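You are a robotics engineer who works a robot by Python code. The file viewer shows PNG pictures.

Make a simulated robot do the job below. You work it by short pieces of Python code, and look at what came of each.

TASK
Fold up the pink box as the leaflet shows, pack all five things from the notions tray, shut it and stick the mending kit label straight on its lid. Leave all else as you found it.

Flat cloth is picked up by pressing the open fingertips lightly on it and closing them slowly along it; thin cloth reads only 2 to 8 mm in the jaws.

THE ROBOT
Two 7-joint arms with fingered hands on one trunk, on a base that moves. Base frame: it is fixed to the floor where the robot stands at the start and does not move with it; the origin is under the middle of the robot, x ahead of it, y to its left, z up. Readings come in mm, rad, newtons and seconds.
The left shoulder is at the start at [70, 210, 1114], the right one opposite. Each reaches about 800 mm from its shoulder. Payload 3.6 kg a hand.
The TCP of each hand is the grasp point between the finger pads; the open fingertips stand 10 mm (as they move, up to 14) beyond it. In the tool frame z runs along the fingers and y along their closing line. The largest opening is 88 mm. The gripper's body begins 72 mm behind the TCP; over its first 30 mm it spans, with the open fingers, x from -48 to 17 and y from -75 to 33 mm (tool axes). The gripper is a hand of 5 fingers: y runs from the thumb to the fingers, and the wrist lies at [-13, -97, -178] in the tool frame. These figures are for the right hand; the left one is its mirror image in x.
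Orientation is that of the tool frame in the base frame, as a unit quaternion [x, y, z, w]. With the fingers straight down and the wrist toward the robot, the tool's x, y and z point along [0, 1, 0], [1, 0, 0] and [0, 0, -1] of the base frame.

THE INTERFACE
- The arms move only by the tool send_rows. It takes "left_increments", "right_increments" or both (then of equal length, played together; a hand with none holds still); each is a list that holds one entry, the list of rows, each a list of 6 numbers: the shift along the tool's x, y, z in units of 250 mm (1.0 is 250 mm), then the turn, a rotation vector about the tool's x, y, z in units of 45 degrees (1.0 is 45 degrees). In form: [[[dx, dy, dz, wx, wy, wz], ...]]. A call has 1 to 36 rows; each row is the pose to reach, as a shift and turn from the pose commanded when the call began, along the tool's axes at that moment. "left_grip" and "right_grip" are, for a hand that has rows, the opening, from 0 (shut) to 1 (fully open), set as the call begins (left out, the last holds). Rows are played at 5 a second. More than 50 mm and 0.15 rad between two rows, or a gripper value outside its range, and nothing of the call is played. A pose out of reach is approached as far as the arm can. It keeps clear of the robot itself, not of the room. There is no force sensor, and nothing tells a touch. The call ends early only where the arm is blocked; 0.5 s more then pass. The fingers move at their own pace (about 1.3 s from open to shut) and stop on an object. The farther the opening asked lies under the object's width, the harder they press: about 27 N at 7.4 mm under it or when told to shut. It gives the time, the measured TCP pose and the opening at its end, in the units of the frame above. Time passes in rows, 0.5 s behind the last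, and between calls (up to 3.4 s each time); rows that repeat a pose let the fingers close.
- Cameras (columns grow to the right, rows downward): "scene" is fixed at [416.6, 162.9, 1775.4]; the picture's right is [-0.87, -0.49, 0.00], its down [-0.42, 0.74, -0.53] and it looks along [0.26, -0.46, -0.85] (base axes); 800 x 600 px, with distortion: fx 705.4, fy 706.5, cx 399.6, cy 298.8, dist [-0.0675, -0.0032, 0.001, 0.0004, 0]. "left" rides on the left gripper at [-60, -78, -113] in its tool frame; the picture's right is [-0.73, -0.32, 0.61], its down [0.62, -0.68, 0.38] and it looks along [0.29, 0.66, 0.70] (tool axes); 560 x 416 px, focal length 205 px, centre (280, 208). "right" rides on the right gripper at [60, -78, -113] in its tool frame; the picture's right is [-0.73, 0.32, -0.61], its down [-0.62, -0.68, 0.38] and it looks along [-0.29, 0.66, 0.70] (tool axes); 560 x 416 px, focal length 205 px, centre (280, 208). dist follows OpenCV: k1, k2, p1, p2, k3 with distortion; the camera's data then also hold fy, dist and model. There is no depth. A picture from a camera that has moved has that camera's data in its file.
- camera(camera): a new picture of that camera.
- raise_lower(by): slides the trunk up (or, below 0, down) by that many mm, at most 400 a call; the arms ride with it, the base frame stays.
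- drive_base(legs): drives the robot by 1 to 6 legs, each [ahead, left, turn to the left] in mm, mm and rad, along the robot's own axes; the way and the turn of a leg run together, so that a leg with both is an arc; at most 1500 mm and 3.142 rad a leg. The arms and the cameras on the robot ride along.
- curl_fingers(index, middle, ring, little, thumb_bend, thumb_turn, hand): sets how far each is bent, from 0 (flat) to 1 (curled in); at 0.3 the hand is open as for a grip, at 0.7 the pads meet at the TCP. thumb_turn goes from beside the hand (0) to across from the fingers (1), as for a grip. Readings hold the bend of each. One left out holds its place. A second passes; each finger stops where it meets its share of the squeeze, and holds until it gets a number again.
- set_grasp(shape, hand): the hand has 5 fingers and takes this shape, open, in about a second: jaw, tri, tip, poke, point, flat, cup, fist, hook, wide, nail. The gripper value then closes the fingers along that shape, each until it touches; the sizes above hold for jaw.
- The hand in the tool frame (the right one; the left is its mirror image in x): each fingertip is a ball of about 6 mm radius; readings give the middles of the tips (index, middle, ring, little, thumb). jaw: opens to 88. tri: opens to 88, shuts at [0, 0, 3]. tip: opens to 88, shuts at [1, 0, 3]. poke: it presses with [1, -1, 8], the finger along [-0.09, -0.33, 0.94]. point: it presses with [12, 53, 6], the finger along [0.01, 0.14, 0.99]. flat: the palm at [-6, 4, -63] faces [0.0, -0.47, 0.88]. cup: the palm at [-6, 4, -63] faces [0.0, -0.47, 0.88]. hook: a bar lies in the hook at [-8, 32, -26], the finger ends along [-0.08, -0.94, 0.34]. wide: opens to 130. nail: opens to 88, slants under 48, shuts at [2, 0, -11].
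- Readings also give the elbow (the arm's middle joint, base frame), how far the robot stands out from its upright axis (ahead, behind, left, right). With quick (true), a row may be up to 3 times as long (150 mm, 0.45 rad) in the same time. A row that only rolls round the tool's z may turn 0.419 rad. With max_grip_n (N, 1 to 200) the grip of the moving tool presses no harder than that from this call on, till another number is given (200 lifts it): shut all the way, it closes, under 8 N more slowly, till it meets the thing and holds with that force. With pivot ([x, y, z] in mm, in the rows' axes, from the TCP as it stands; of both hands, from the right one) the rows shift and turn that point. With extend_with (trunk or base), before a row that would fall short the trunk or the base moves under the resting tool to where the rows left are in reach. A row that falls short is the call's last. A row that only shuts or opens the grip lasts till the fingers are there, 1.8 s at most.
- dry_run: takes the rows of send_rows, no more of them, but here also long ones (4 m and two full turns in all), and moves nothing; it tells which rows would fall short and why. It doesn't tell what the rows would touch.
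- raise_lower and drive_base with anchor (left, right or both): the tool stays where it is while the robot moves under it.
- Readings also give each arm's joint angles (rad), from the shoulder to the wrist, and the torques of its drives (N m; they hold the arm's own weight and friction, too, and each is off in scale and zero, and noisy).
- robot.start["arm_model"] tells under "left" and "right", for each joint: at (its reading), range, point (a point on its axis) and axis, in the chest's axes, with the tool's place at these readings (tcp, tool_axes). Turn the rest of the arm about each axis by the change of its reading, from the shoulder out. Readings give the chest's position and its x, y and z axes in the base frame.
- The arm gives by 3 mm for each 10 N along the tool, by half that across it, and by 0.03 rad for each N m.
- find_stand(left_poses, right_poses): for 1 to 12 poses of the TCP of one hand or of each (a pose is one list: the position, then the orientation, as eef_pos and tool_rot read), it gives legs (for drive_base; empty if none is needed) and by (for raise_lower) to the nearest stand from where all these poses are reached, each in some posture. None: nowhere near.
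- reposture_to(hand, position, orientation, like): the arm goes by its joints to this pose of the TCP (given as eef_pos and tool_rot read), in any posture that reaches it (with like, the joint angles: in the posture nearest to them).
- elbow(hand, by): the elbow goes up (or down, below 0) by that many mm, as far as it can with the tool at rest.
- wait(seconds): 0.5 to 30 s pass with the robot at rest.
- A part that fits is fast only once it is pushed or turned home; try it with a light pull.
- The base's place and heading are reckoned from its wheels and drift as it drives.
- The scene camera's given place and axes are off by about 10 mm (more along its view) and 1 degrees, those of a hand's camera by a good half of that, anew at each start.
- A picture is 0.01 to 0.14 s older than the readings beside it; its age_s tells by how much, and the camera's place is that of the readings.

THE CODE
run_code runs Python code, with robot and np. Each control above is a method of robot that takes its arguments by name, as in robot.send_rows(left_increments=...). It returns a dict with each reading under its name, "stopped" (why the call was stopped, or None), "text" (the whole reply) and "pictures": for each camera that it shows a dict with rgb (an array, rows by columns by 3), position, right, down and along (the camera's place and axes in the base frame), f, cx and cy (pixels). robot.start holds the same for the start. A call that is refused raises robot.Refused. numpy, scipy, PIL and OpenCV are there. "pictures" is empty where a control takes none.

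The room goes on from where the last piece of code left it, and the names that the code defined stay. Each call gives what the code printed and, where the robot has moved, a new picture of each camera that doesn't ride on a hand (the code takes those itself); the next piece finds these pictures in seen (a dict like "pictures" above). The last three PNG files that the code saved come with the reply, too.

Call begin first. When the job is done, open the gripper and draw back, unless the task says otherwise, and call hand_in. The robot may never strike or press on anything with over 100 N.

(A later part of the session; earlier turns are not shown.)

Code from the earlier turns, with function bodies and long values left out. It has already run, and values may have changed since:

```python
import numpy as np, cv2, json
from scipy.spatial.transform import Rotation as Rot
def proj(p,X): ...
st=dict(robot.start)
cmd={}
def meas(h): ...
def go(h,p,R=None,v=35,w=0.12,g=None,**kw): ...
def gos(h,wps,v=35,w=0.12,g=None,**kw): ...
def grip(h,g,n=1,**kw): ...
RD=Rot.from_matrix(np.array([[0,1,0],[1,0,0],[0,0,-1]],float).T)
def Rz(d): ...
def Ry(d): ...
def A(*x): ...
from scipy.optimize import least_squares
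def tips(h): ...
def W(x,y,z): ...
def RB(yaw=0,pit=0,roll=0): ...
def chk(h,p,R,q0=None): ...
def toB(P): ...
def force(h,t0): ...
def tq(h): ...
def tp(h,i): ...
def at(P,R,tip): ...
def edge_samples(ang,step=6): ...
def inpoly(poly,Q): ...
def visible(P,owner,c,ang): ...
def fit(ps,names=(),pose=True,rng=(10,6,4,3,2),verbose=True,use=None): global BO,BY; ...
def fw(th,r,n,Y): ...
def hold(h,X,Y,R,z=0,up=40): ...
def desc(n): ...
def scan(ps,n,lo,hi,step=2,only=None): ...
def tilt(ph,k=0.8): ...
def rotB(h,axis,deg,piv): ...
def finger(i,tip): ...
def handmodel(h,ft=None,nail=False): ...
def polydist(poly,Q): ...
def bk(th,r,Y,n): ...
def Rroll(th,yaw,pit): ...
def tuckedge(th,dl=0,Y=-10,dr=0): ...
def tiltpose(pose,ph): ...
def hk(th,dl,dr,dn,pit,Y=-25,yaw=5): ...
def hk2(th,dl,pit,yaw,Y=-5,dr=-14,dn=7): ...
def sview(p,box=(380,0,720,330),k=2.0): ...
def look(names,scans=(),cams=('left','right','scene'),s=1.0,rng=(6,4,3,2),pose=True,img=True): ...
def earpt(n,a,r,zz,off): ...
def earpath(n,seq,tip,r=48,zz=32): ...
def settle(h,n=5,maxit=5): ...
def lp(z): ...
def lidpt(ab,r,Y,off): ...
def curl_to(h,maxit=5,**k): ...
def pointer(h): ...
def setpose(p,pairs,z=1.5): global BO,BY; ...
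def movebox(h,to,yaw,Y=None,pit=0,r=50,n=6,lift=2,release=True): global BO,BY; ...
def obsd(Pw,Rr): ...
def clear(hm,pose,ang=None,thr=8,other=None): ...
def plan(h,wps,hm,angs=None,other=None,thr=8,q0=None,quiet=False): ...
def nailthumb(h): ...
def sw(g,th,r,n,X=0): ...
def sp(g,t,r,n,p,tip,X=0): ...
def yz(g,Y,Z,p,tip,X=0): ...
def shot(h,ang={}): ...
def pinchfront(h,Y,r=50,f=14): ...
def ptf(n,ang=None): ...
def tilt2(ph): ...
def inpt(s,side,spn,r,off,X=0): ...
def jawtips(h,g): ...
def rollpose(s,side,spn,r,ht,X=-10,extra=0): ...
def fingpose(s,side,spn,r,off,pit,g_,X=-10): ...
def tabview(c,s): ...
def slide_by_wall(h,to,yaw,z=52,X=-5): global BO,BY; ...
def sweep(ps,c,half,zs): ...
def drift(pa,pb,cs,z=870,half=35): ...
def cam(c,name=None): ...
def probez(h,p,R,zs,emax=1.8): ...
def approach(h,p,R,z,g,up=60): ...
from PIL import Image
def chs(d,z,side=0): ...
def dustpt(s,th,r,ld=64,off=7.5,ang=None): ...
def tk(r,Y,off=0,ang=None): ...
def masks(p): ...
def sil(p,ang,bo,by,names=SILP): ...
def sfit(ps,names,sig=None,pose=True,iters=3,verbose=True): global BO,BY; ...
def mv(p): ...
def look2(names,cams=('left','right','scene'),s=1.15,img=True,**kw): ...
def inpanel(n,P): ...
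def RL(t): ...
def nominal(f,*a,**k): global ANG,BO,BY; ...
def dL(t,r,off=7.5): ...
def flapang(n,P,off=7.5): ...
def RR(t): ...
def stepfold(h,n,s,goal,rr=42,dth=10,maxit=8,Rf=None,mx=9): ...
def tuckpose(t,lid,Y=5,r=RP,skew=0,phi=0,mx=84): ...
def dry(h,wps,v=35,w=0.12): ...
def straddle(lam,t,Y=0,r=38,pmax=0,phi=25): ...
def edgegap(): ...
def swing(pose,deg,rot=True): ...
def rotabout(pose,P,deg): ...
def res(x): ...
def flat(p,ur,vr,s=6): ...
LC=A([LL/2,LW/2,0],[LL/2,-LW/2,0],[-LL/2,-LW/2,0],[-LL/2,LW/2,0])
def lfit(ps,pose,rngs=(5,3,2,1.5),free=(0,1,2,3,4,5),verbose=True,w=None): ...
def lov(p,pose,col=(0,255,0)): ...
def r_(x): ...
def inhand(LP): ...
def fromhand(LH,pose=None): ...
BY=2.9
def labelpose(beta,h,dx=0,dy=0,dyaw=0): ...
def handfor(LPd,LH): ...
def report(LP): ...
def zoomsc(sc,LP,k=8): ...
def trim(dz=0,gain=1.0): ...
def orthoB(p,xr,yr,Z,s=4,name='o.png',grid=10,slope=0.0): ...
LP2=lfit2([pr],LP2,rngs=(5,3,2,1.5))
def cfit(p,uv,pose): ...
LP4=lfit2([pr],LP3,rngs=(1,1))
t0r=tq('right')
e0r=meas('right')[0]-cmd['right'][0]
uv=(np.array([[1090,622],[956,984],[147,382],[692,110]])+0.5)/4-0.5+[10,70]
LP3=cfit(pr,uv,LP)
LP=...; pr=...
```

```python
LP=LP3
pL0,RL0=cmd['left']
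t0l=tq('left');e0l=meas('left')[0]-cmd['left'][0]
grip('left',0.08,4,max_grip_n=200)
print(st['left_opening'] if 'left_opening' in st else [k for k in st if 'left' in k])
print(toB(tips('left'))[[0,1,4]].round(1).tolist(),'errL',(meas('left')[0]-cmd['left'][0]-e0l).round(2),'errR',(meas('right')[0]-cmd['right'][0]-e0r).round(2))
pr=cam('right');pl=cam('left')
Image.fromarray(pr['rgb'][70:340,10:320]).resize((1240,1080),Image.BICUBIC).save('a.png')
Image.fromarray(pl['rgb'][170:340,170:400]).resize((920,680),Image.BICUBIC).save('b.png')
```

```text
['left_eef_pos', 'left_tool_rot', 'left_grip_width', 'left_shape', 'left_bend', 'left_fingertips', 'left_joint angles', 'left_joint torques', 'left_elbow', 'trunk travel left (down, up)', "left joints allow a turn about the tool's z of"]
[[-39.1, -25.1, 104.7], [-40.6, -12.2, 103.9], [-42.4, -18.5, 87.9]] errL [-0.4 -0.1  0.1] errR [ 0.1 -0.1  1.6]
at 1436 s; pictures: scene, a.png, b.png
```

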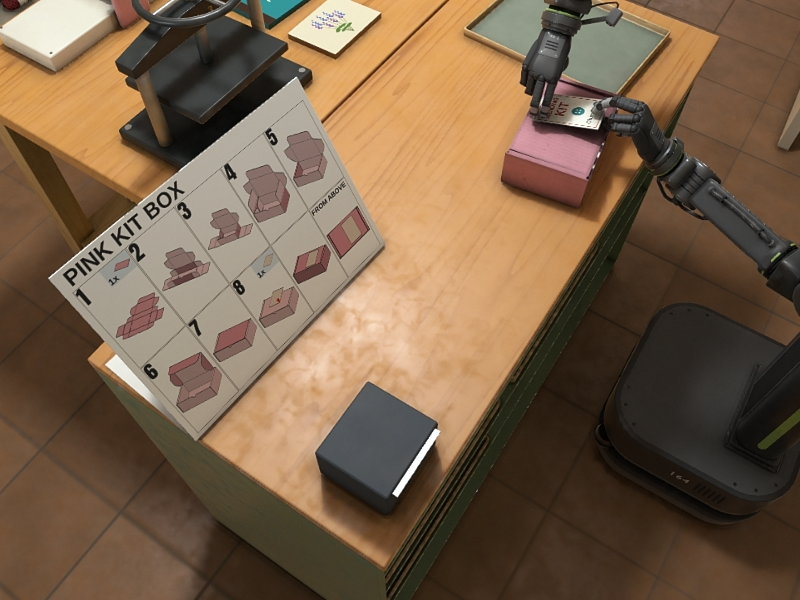

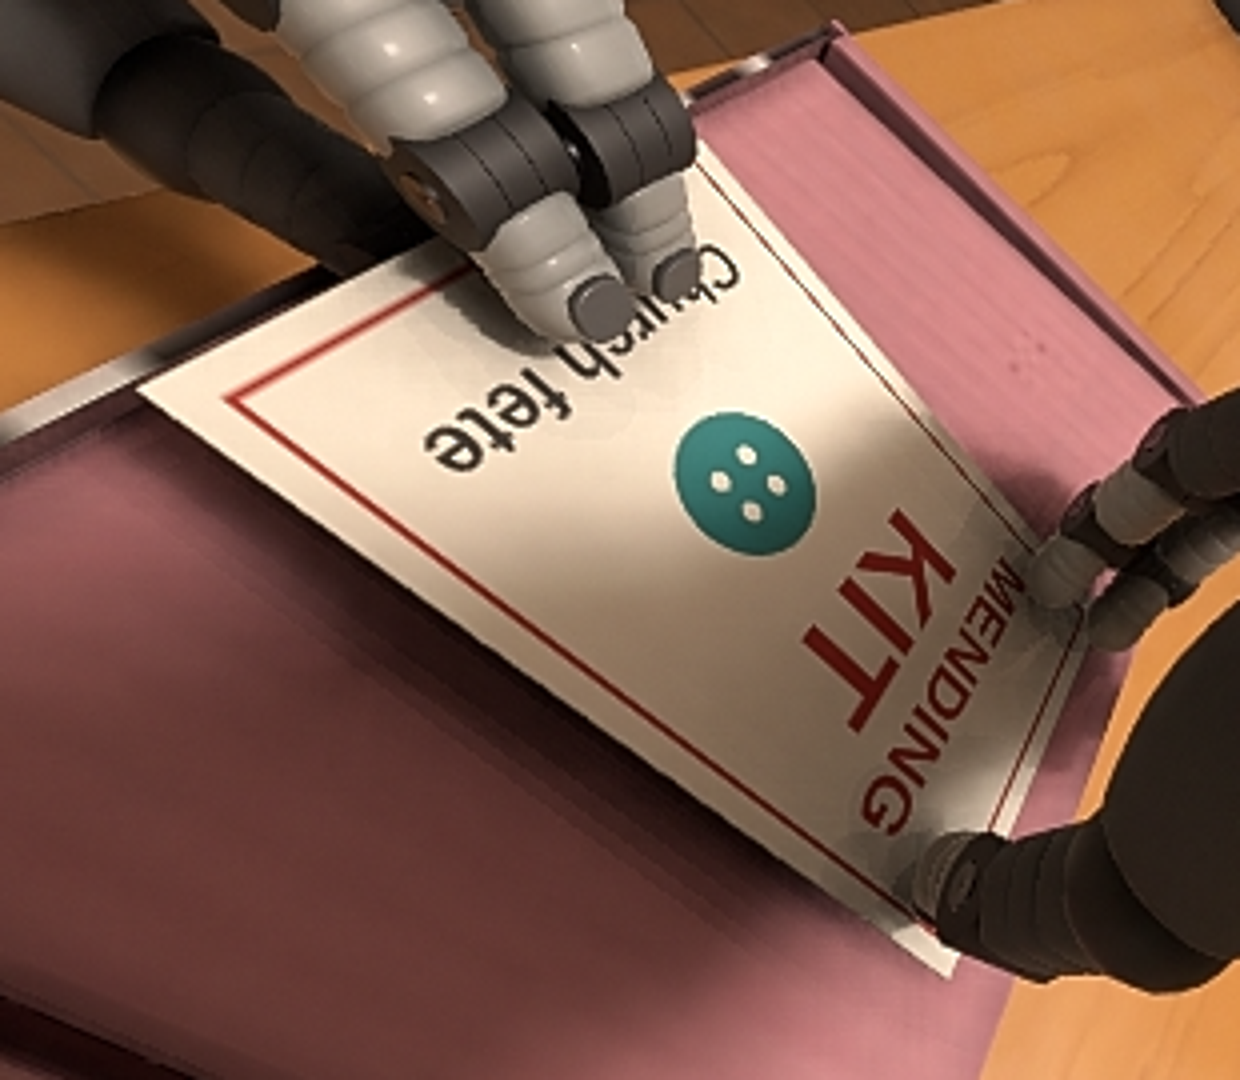

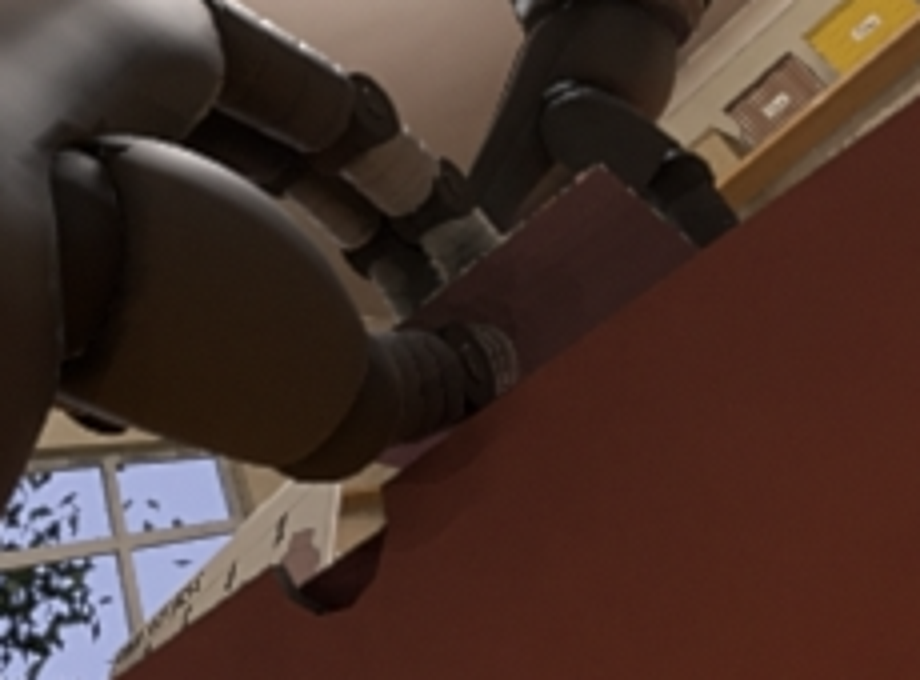

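```python
go('right',W(46,-19,82),RB(90),v=3)
ux=Rz(BY).apply([1,0,0])
def stepL(d,dz=0):
    go('left',pL0-ux*d+A(0,0,dz),RL0,v=2.5)
    print(d,toB(tips('left'))[[0,4]].round(1).tolist(),'errL',(meas('left')[0]-cmd['left'][0]-e0l).round(2),'errR',(meas('right')[0]-cmd['right'][0]-e0r).round(2))
stepL(7)
pr=cam('right');pl=cam('left')
Image.fromarray(pr['rgb'][70:340,10:320]).resize((1240,1080),Image.BICUBIC).save('a.png')
Image.fromarray(pl['rgb'][170:340,170:400]).resize((920,680),Image.BICUBIC).save('b.png')
```

```text
7 [[-46.4, -25.2, 103.7], [-50.2, -18.7, 87.1]] errL [-0.71 -0.15 -0.9 ] errR [-0.1  0.2  2.2]
at 1437 s; pictures: scene, a.png, b.png
```

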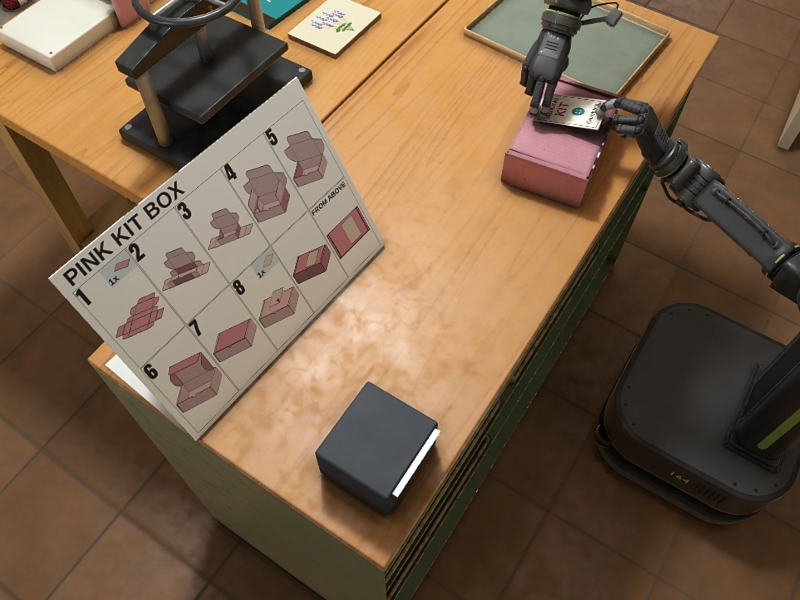

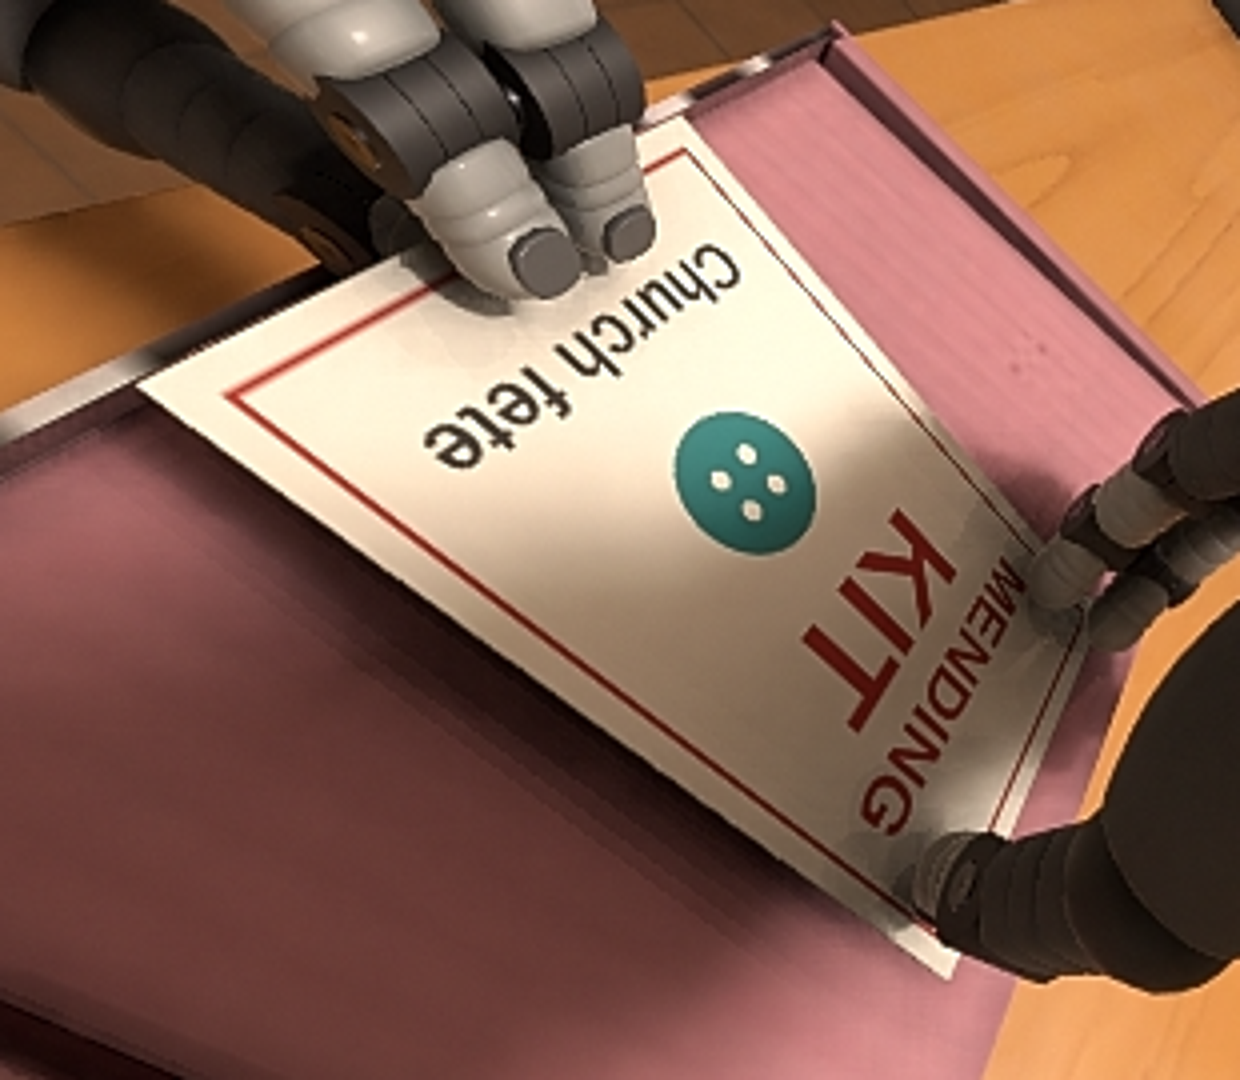

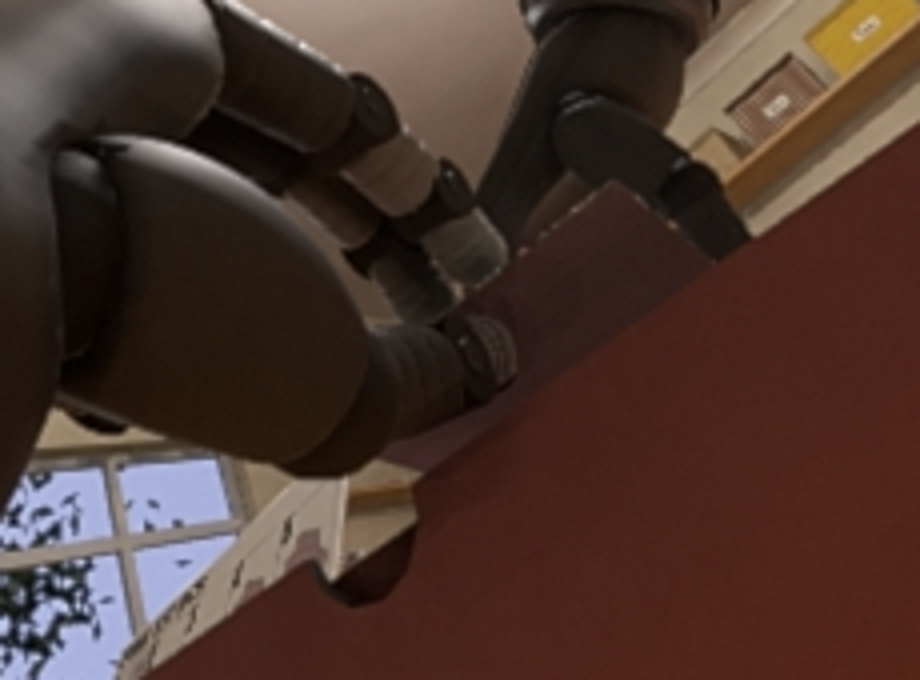

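```python
hl=handmodel('left')
plan('left',[(pL0-ux*d+A(0,0,dz),RL0) for d,dz in [(7,0),(8,-3),(9,-5),(14,-5),(20,-5),(30,-3),(45,5)]],hl)
```

```text
0 [-50. -17.  97.] q [-0.2  0.1 -0.5  1.8  0.8  0.8 -1. ] e0 m0.47 {'thT-front': 0, 'th-front': 0, 'thT-lid': 4, 'th-lid': 4, 'thT-tuck': 4, 'th-tuck': 4}
1 [-51. -17.  94.] q [-0.2  0.1 -0.6  1.8  0.8  0.9 -1. ] e0 m0.49 {'thT-front': -3, 'th-front': -3, 'thT-lid': 1, 'th-lid': 1, 'thT-tuck': 1, 'th-tuck': 1}
2 [-52. -17.  92.] q [-0.2  0.1 -0.6  1.8  0.8  0.9 -1. ] e0 m0.50 {'thT-front': -5, 'th-front': -5, 'thT-lid': -1, 'th-lid': -1, 'thT-tuck': -1, 'th-tuck': -1}
3 [-57. -17.  92.] q [-0.2  0.1 -0.6  1.8  0.8  0.9 -1. ] e0 m0.52 {'thT-front': -4, 'th-front': -4, 'thT-lid': 3, 'th-lid': 3, 'thT-tuck': 3, 'th-tuck': 3}
4 [-63. -17.  92.] q [-0.2  0.1 -0.6  1.8  0.8  0.9 -1.1] e0 m0.51 {'thT-front': -1, 'th-front': 2, 'thT-lid': 5, 'th-lid': 8, 'thT-tuck': 5, 'th-tuck': 8}
5 [-73. -17.  94.] q [-0.2  0.1 -0.6  1.8  0.8  0.9 -1.1] e0 m0.50 {'thT-front': 6}
6 [-88. -17. 102.] q [-0.3  0.1 -0.6  1.9  0.8  0.9 -1.1] e0 m0.50 {}
at 1437 s; pictures: none, as the robot has not moved
```

```python
go('right',W(46,-19,82.5),RB(90),v=3)
stepL(13,0.5)
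pr1=cam('right')
stepL(24,1)
stepL(40,3)
pr=cam('right');pl=cam('left')
Image.fromarray(pr['rgb'][70:340,10:320]).resize((1240,1080),Image.BICUBIC).save('a.png')
orthoB(pr,(-90,90),(-130,130),70,4,grid=20,slope=0.04);
```

```text
13 [[-51.0, -25.2, 106.3], [-54.9, -18.8, 89.7]] errL [ 0.68 -0.14  1.2 ] errR [-0.5  0.4  0.6]
24 [[-62.9, -24.9, 106.5], [-65.8, -16.6, 88.8]] errL [ 0.47  0.91 -0.3 ] errR [-0.2 -0.5 -2.3]
40 [[-77.2, -23.7, 109.5], [-80.0, -16.2, 90.7]] errL [0.85 1.42 0.4 ] errR [-0.2 -0.5 -2.3]
at 1442 s; pictures: scene, a.png, o.png
```

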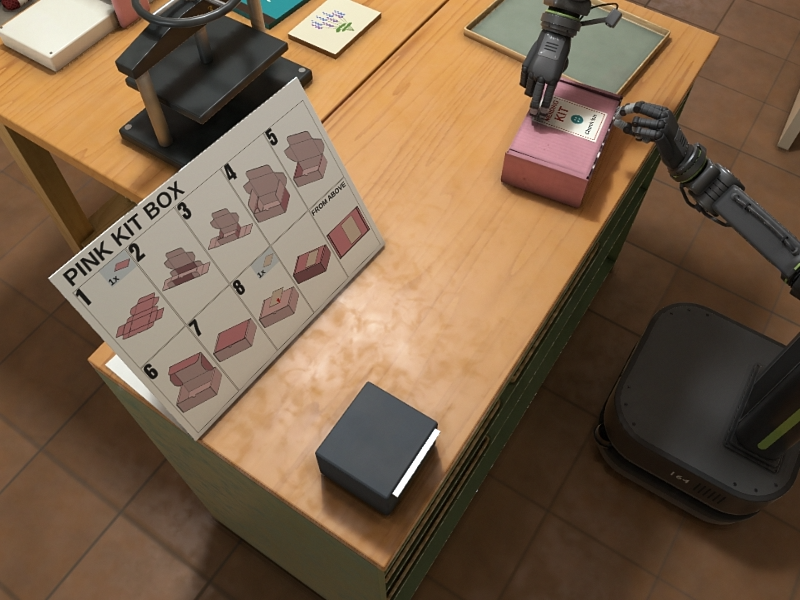

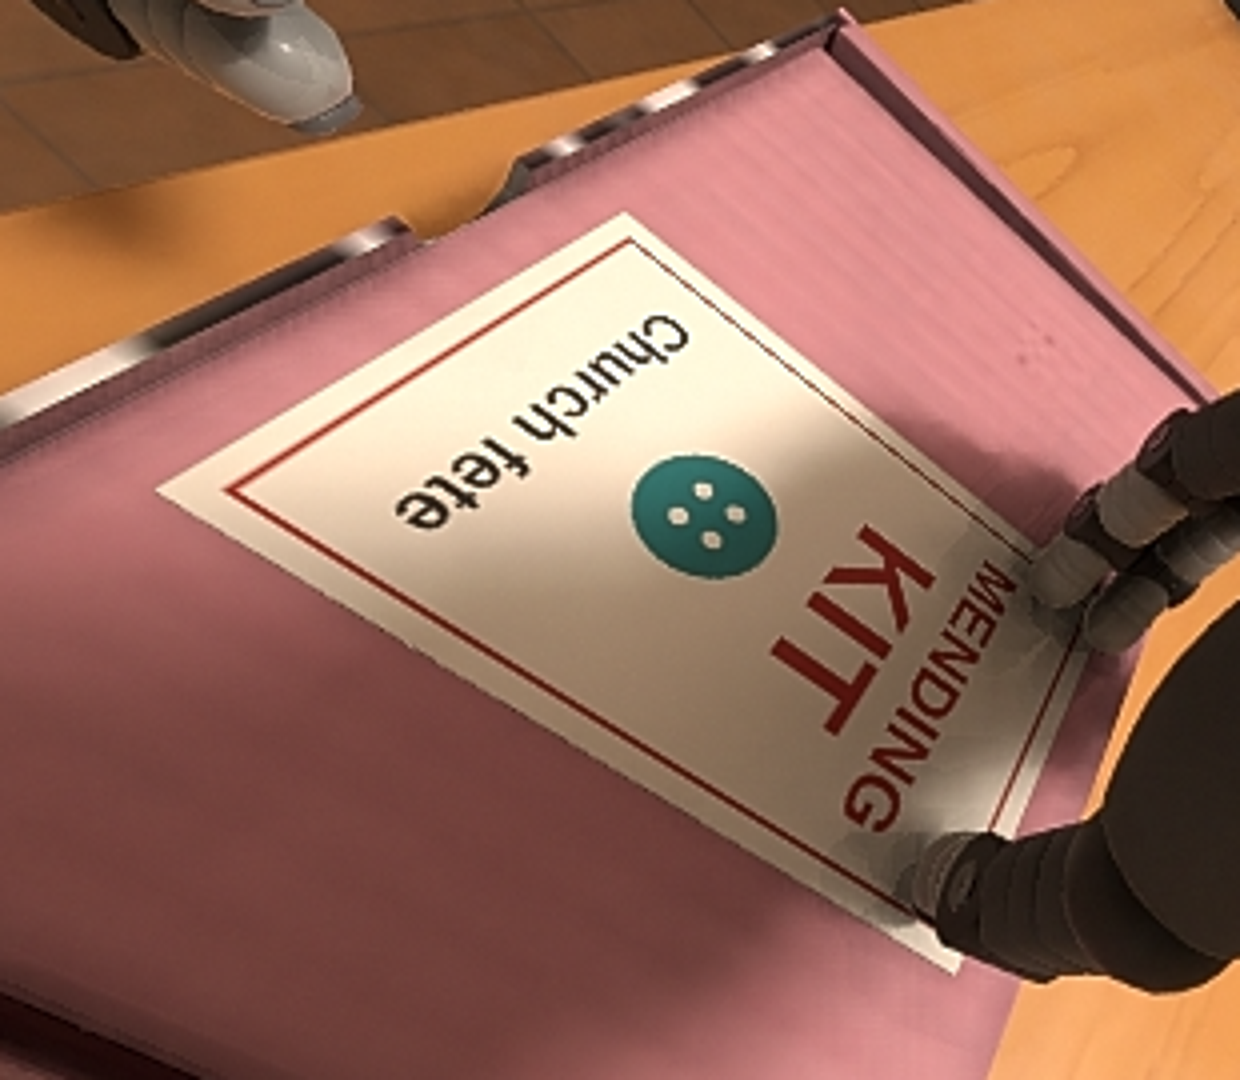

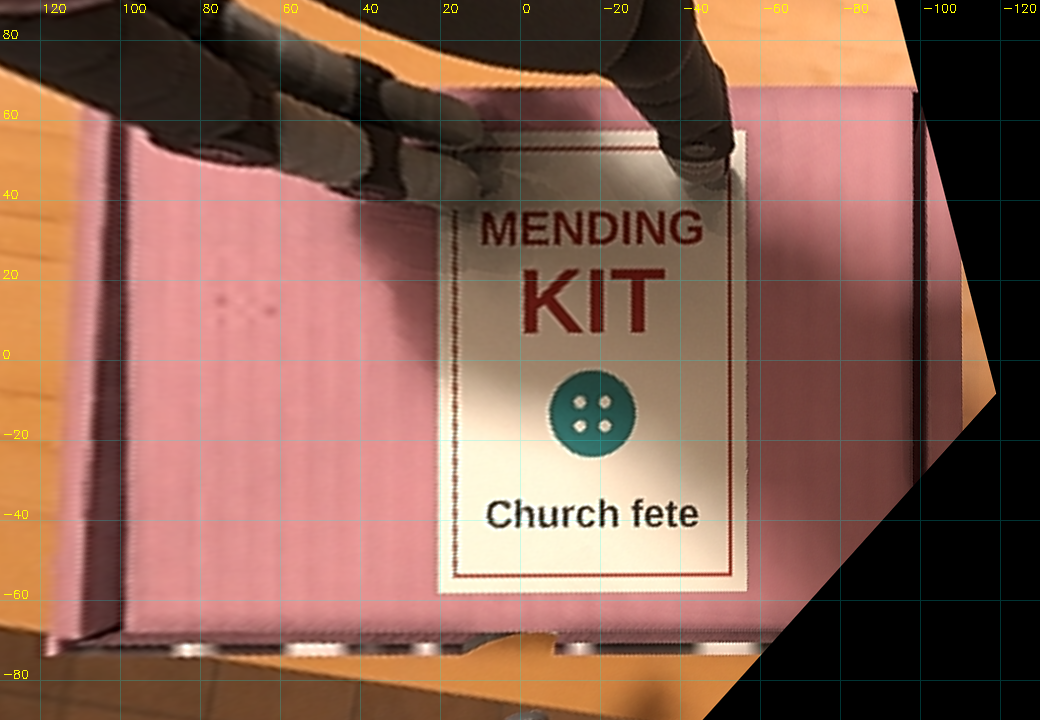

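```python
go('left',pL0-ux*70+A(0,20,40),RL0,v=15)
t0r=tq('right');e0r=meas('right')[0]-cmd['right'][0];print(e0r)
for z in [81,79.5,78,76.5,75]:
    go('right',W(46,-19,z),RB(90),v=3)
    e=(meas('right')[0]-cmd['right'][0]-e0r);F=force('right',t0r)
    print(z,'err',e.round(2),'F',F.round(1),toB(tips('right'))[[0,1,4]].round(1).tolist())
    if e[2]>4.5 or F[2]>12: break
grip('right',None,5)
pr=cam('right')
orthoB(pr,(-90,90),(-130,130),70,4,grid=20,slope=0.04);
```

```text
[ 0.6   0.25 -1.5 ]
81 err [0.2 0.5 2.1] F [-0.8 -1.6  2. ] [[38.8, 9.4, 78.8], [54.9, 10.0, 79.1], [47.0, -46.8, 78.5]]
79.5 err [0.1 0.5 3.3] F [-1.1 -0.9  3.8] [[38.7, 9.4, 78.5], [54.8, 10.0, 78.8], [46.9, -46.8, 78.2]]
78 err [0.1 0.5 4.6] F [-1.1 -0.8  5.7] [[38.7, 9.5, 78.3], [54.8, 10.0, 78.7], [46.9, -46.8, 77.9]]
at 1445 s; pictures: scene, o.png
```

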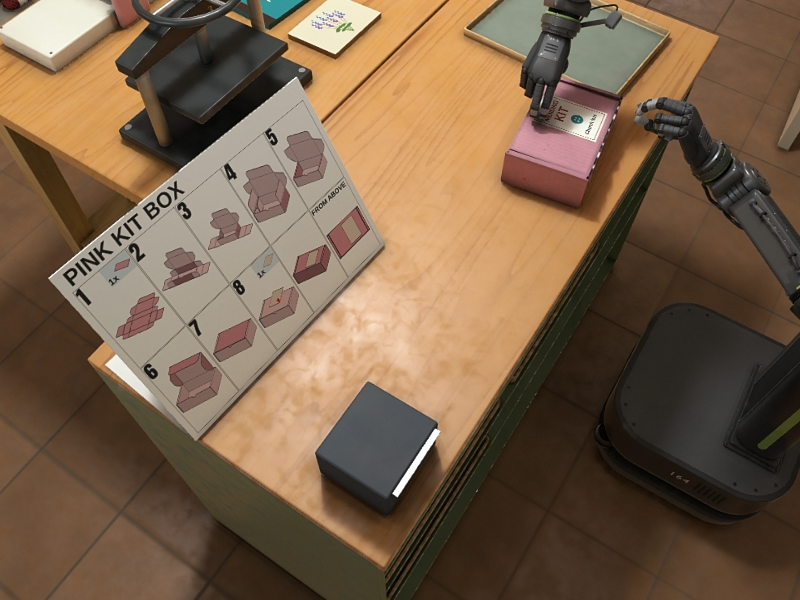

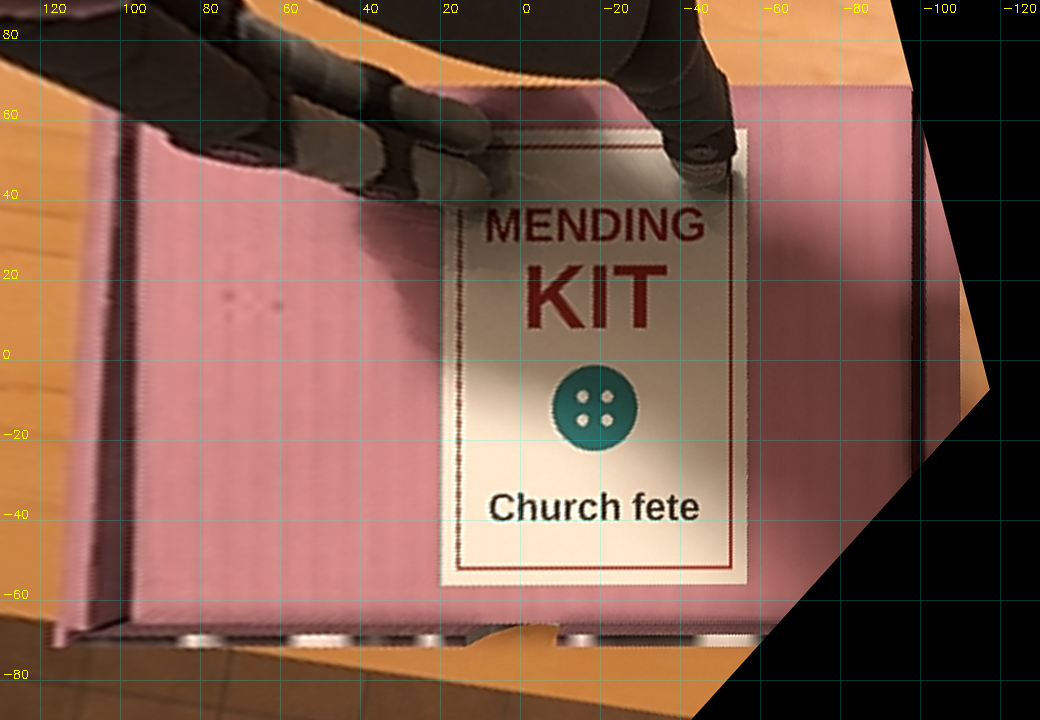

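```python
go('right',W(46,-19,75.5),RB(90),v=3);print((meas('right')[0]-cmd['right'][0]-e0r).round(2),force('right',t0r).round(1))
grip('right',None,5)
go('right',W(46,-19,92),RB(90),v=6)
def pressat(X,Y,R=None,Fmax=10,emax=7.0,hold=6,z0=None,zmin=66):
    R=R or RB(90)
    zs=70.2+0.04*X+9.6 if z0 is None else z0
    go('right',W(X,Y,zs+10),R,v=12);go('right',W(X,Y,zs+4),R,v=4)
    t0=tq('right');e0=meas('right')[0]-cmd['right'][0]
    z=zs
    while z>zmin:
        go('right',W(X,Y,z),R,v=3)
        e=(meas('right')[0]-cmd['right'][0]-e0);F=force('right',t0)
        print('%.1f'%z,'err',e.round(1),'F',F.round(1),toB(tips('right'))[[0,1,4],2].round(1).tolist())
        if e[2]>emax or F[2]>Fmax: break
        z-=2
    grip('right',None,hold)
    p=cam('right')
    go('right',W(X,Y,zs+10),R,v=6)
    return p
p1=pressat(10,-19,Fmax=8,emax=5,zmin=70)
Image.fromarray(p1['rgb']).resize((1120,832),Image.BICUBIC).save('a.png')
```

```text
[-1.3  1.6  6.6] [-0.2  0.3 11.5]
80.2 err [0.2 0.2 0.5] F [-1.1 -1.7  0.4] [77.5, 77.3, 78.6]
78.2 err [0.1 0.1 2.1] F [-0.1  0.5  2.2] [77.1, 76.9, 78.2]
76.2 err [-1.2  1.   3.5] F [-0.9 -0.5  7.4] [76.6, 76.5, 77.4]
74.2 err [-1.4  1.4  5.6] F [-0.8 -0.7 10.7] [76.8, 76.7, 77.5]
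at 1456 s; pictures: scene, a.png
```

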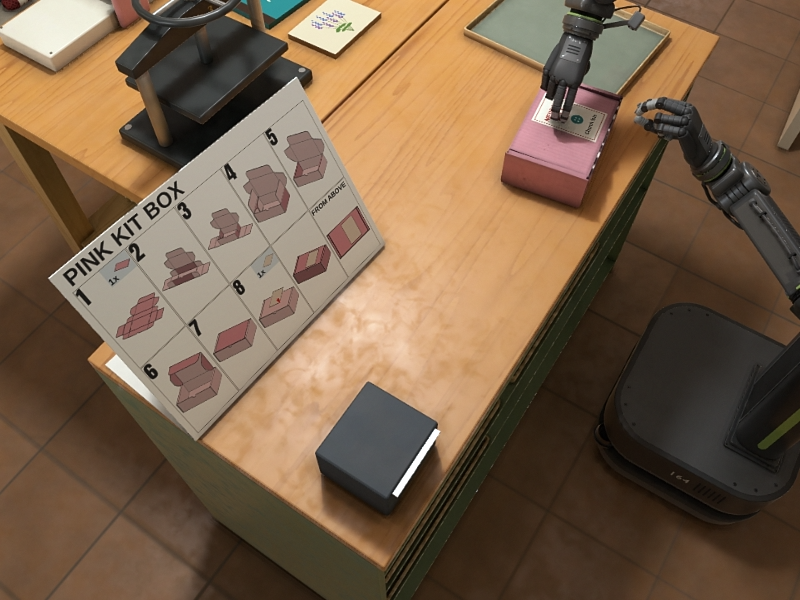

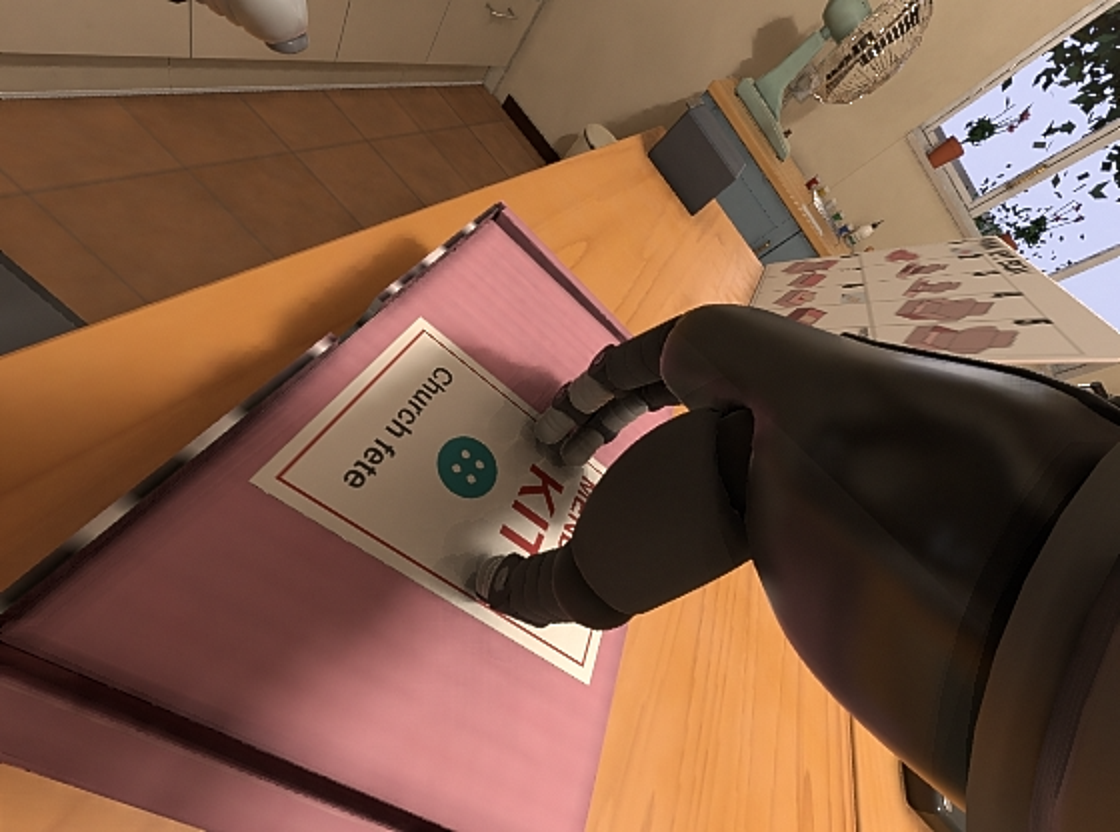

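```python
pLc=pL0-ux*90+A(0,140,80)
chk('left',pLc,RL0)
go('left',pLc,RL0,v=25)
p1=pressat(-18,-19,Fmax=8,emax=5,zmin=69)
p2=pressat(-44,-19,Fmax=8,emax=5,zmin=68)
Image.fromarray(p2['rgb']).resize((1120,832),Image.BICUBIC).save('a.png')
```

```text
left [ 477.97 -653.18 1038.48] q [-0.61  0.53 -0.35  2.36  1.09  0.85 -1.11] err 0.0 margin 0.15 elbow [  58.83 -469.93  986.36]
79.1 err [-1.3 -1.1  0.2] F [ 0.1 -0.3 -0. ] [76.5, 76.4, 76.7]
77.1 err [-1.4  0.4  1.4] F [1.3 1.8 2.1] [75.7, 75.7, 75.9]
75.1 err [-1.5  2.2  3.2] F [-0.5 -0.1  5.8] [75.6, 75.8, 76.6]
73.1 err [-1.1  2.2  5. ] F [2.4 2.2 9.6] [75.4, 75.6, 76.3]
78.0 err [ 0.3 -0.4 -0.3] F [ 1.   0.6 -0.6] [75.1, 75.1, 75.7]
76.0 err [0.5 0.9 0.9] F [1.2 1.2 1.8] [74.4, 74.3, 74.9]
74.0 err [0.2 1.  2.8] F [0.7 1.6 6.3] [74.4, 74.4, 74.6]
72.0 err [0.1 0.7 5. ] F [ 0.3  0.2 13. ] [74.5, 74.5, 74.3]
at 1472 s; pictures: scene, a.png
```

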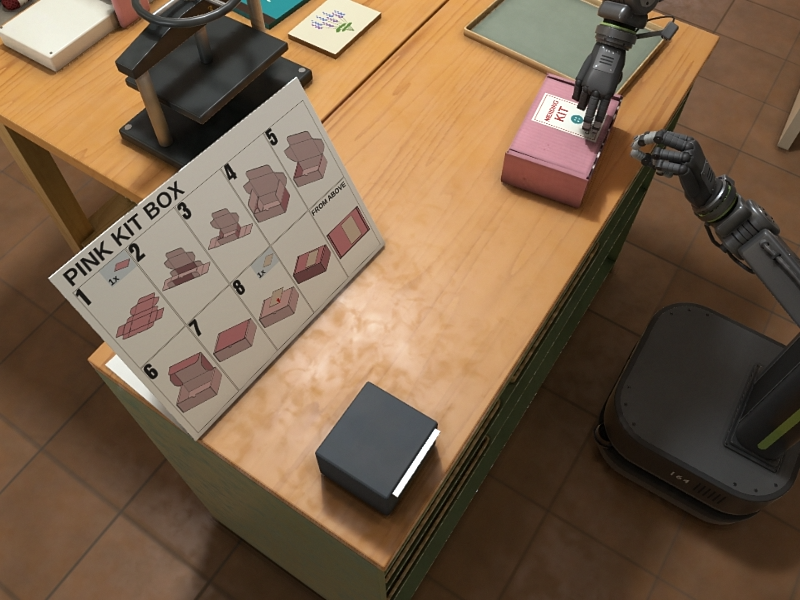

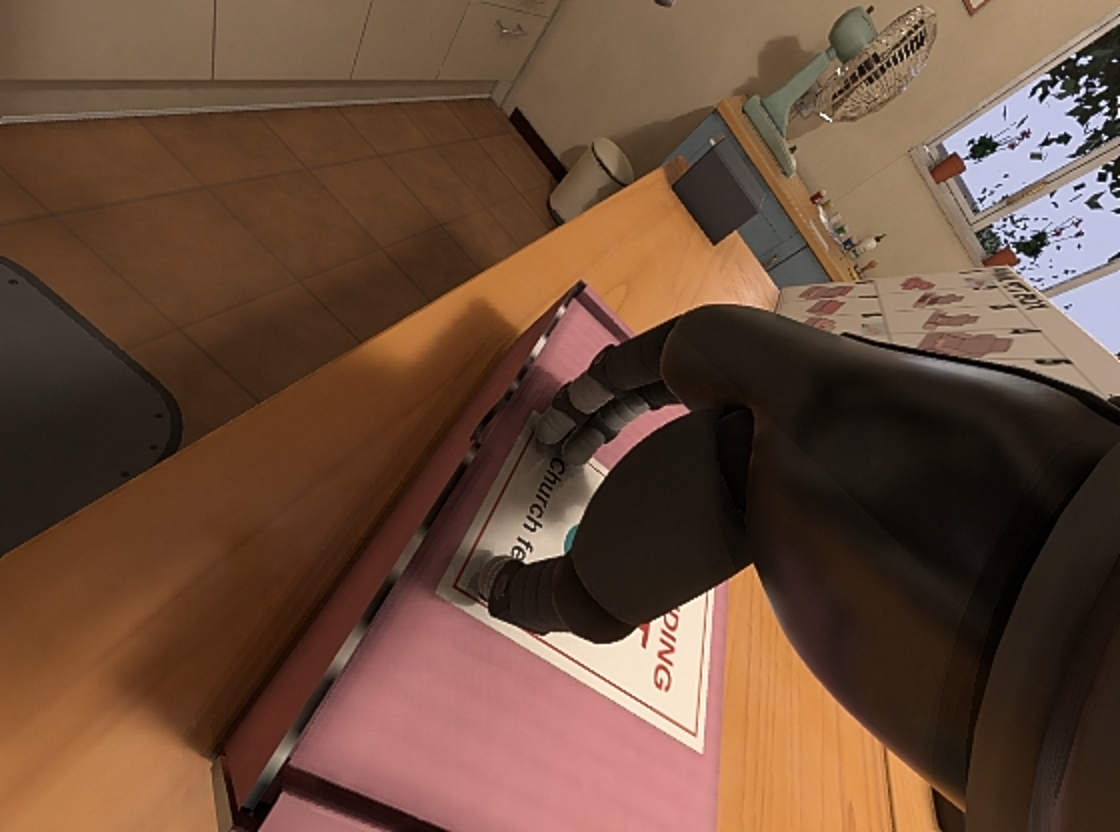

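```python
go('right',W(-35,-19,100),RB(90),v=10)
grip('right',0.18,6)
print(st['right_fingertips'])
for X in [-36,0,36]:
    p=pressat(X,-19,Fmax=11,emax=6,zmin=68,hold=8)
go('right',W(30,-40,150),RB(90),v=20)
gos('right',[(A(640,-873,1030),Rz(55)*Ry(-8)*RD)],v=25,w=0.1)
grip('right',None,3)
pr=cam('right')
Image.fromarray(pr['rgb']).resize((1120,832),Image.BICUBIC).save('a.png')
orthoB(pr,(-90,90),(-130,130),70,4,grid=20,slope=0.04);
```

```text
[[8.6, 13.5, 2.7], [-7.5, 14.3, 3.3], [-21.1, -6.1, -45.2], [-30.5, -6.2, -52.0], [0.0, -15.3, 1.9]]
78.4 err [-0.2  1.   0.2] F [-0.7 -0.9  0.7] [75.6, 75.0, 76.4]
76.4 err [0.2 2.1 1.2] F [-0.8  0.1  2.6] [74.6, 74.0, 75.4]
74.4 err [0.  2.3 3.5] F [1.1 1.  6.7] [74.9, 74.3, 75.1]
72.4 err [-0.1  2.2  5.4] F [-0.9 -1.4 11.2] [74.7, 74.2, 75.0]
79.8 err [-0.9  0.   0.1] F [ 0.3  0.2 -0.4] [75.5, 76.6, 76.5]
77.8 err [-0.6  0.3  1.6] F [1.1 2.1 1.3] [75.6, 76.0, 76.0]
75.8 err [-0.7  0.   3.9] F [1.2 0.1 7. ] [75.8, 76.4, 76.4]
73.8 err [ 0.1 -1.2  6. ] F [1.8 0.9 9.5] [75.9, 77.1, 76.6]
71.8 err [-0.1 -1.   7.8] F [ 0.6 -0.5 14.3] [75.7, 76.2, 76.4]
81.2 err [ 1.6  2.  -1.3] F [ 0.1  0.  -0. ] [78.1, 78.1, 79.2]
79.2 err [1.6 1.9 0.5] F [-0.2 -0.2  1.8] [77.9, 77.9, 79.0]
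77.2 err [0.5 1.5 2.2] F [1.3 2.1 4.7] [77.7, 77.7, 78.9]
75.2 err [0.4 1.8 4.6] F [0.9 0.7 8.9] [78.1, 78.7, 79.3]
73.2 err [0.2 1.8 6.5] F [ 1.5 -0.4 12.6] [77.9, 78.6, 79.3]
at 1505 s; pictures: scene, a.png, o.png
```

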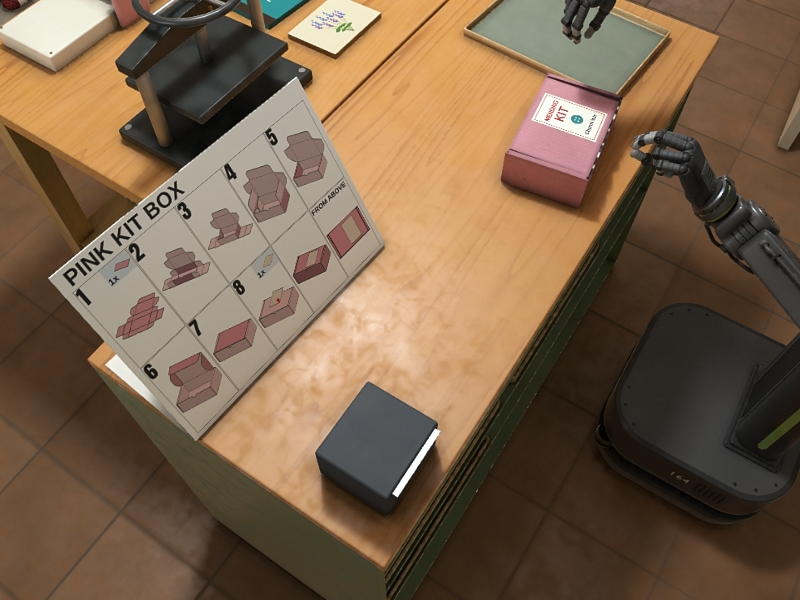

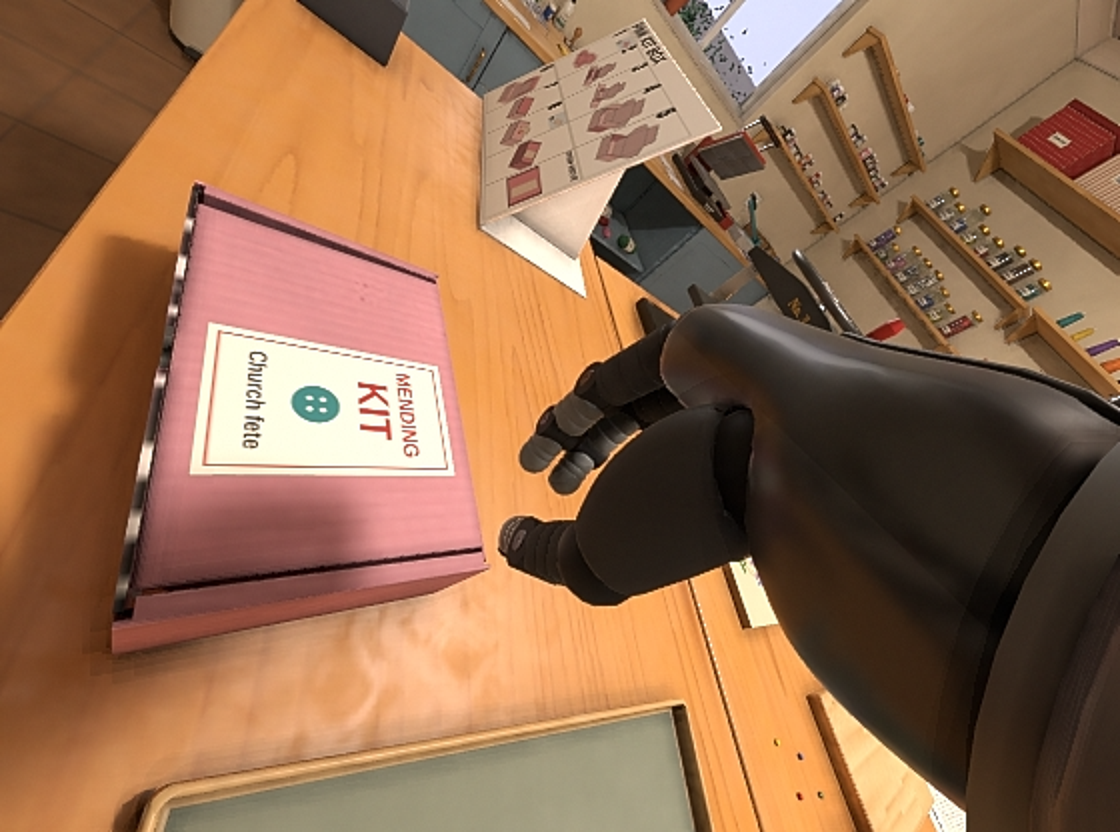

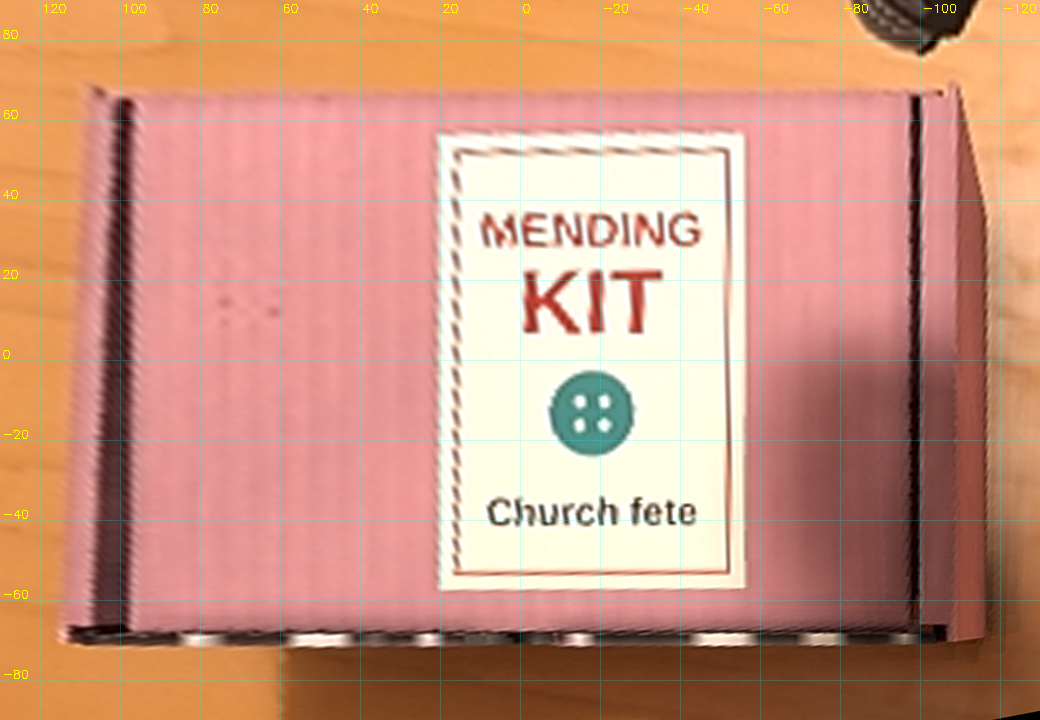

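```python
prA=pr
gos('right',[(W(20,-40,150),RB(90)),(W(0,-17,92),RB(90))],v=25,w=0.1)
go('right',W(0,-17,84),RB(90),v=4)
t0=tq('right');e0=meas('right')[0]-cmd['right'][0]
go('right',W(0,-17,76.5),RB(90),v=3)
q1=cam('right');s1=cam('scene');print(toB(tips('right'))[[0,1,4]].round(1).tolist(),force('right',t0).round(1))
for Y in [-20,-23]:
    go('right',W(0,Y,76.5),RB(90),v=1)
    print(Y,toB(tips('right'))[[0,1,4]].round(1).tolist(),force('right',t0).round(1))
q2=cam('right');s2=cam('scene')
a=orthoB(q1,(-80,80),(-120,120),70,4,grid=20,slope=0.04,name='a.png');b=orthoB(q2,(-80,80),(-120,120),70,4,grid=20,slope=0.04,name='b.png')
go('right',W(0,-23,95),RB(90),v=6)
```

```text
[[-5.3, -3.1, 76.5], [8.1, -2.0, 76.2], [0.4, -30.7, 77.5]] [0.6 0.4 5. ]
-20 [[-5.1, -5.7, 76.5], [8.3, -4.6, 76.2], [1.8, -33.4, 77.6]] [2.  3.9 3.9]
-23 [[-5.8, -6.5, 76.2], [7.6, -5.4, 75.9], [0.4, -35.1, 76.0]] [0.5 4.1 5.7]
at 1512 s; pictures: scene, a.png, b.png
```

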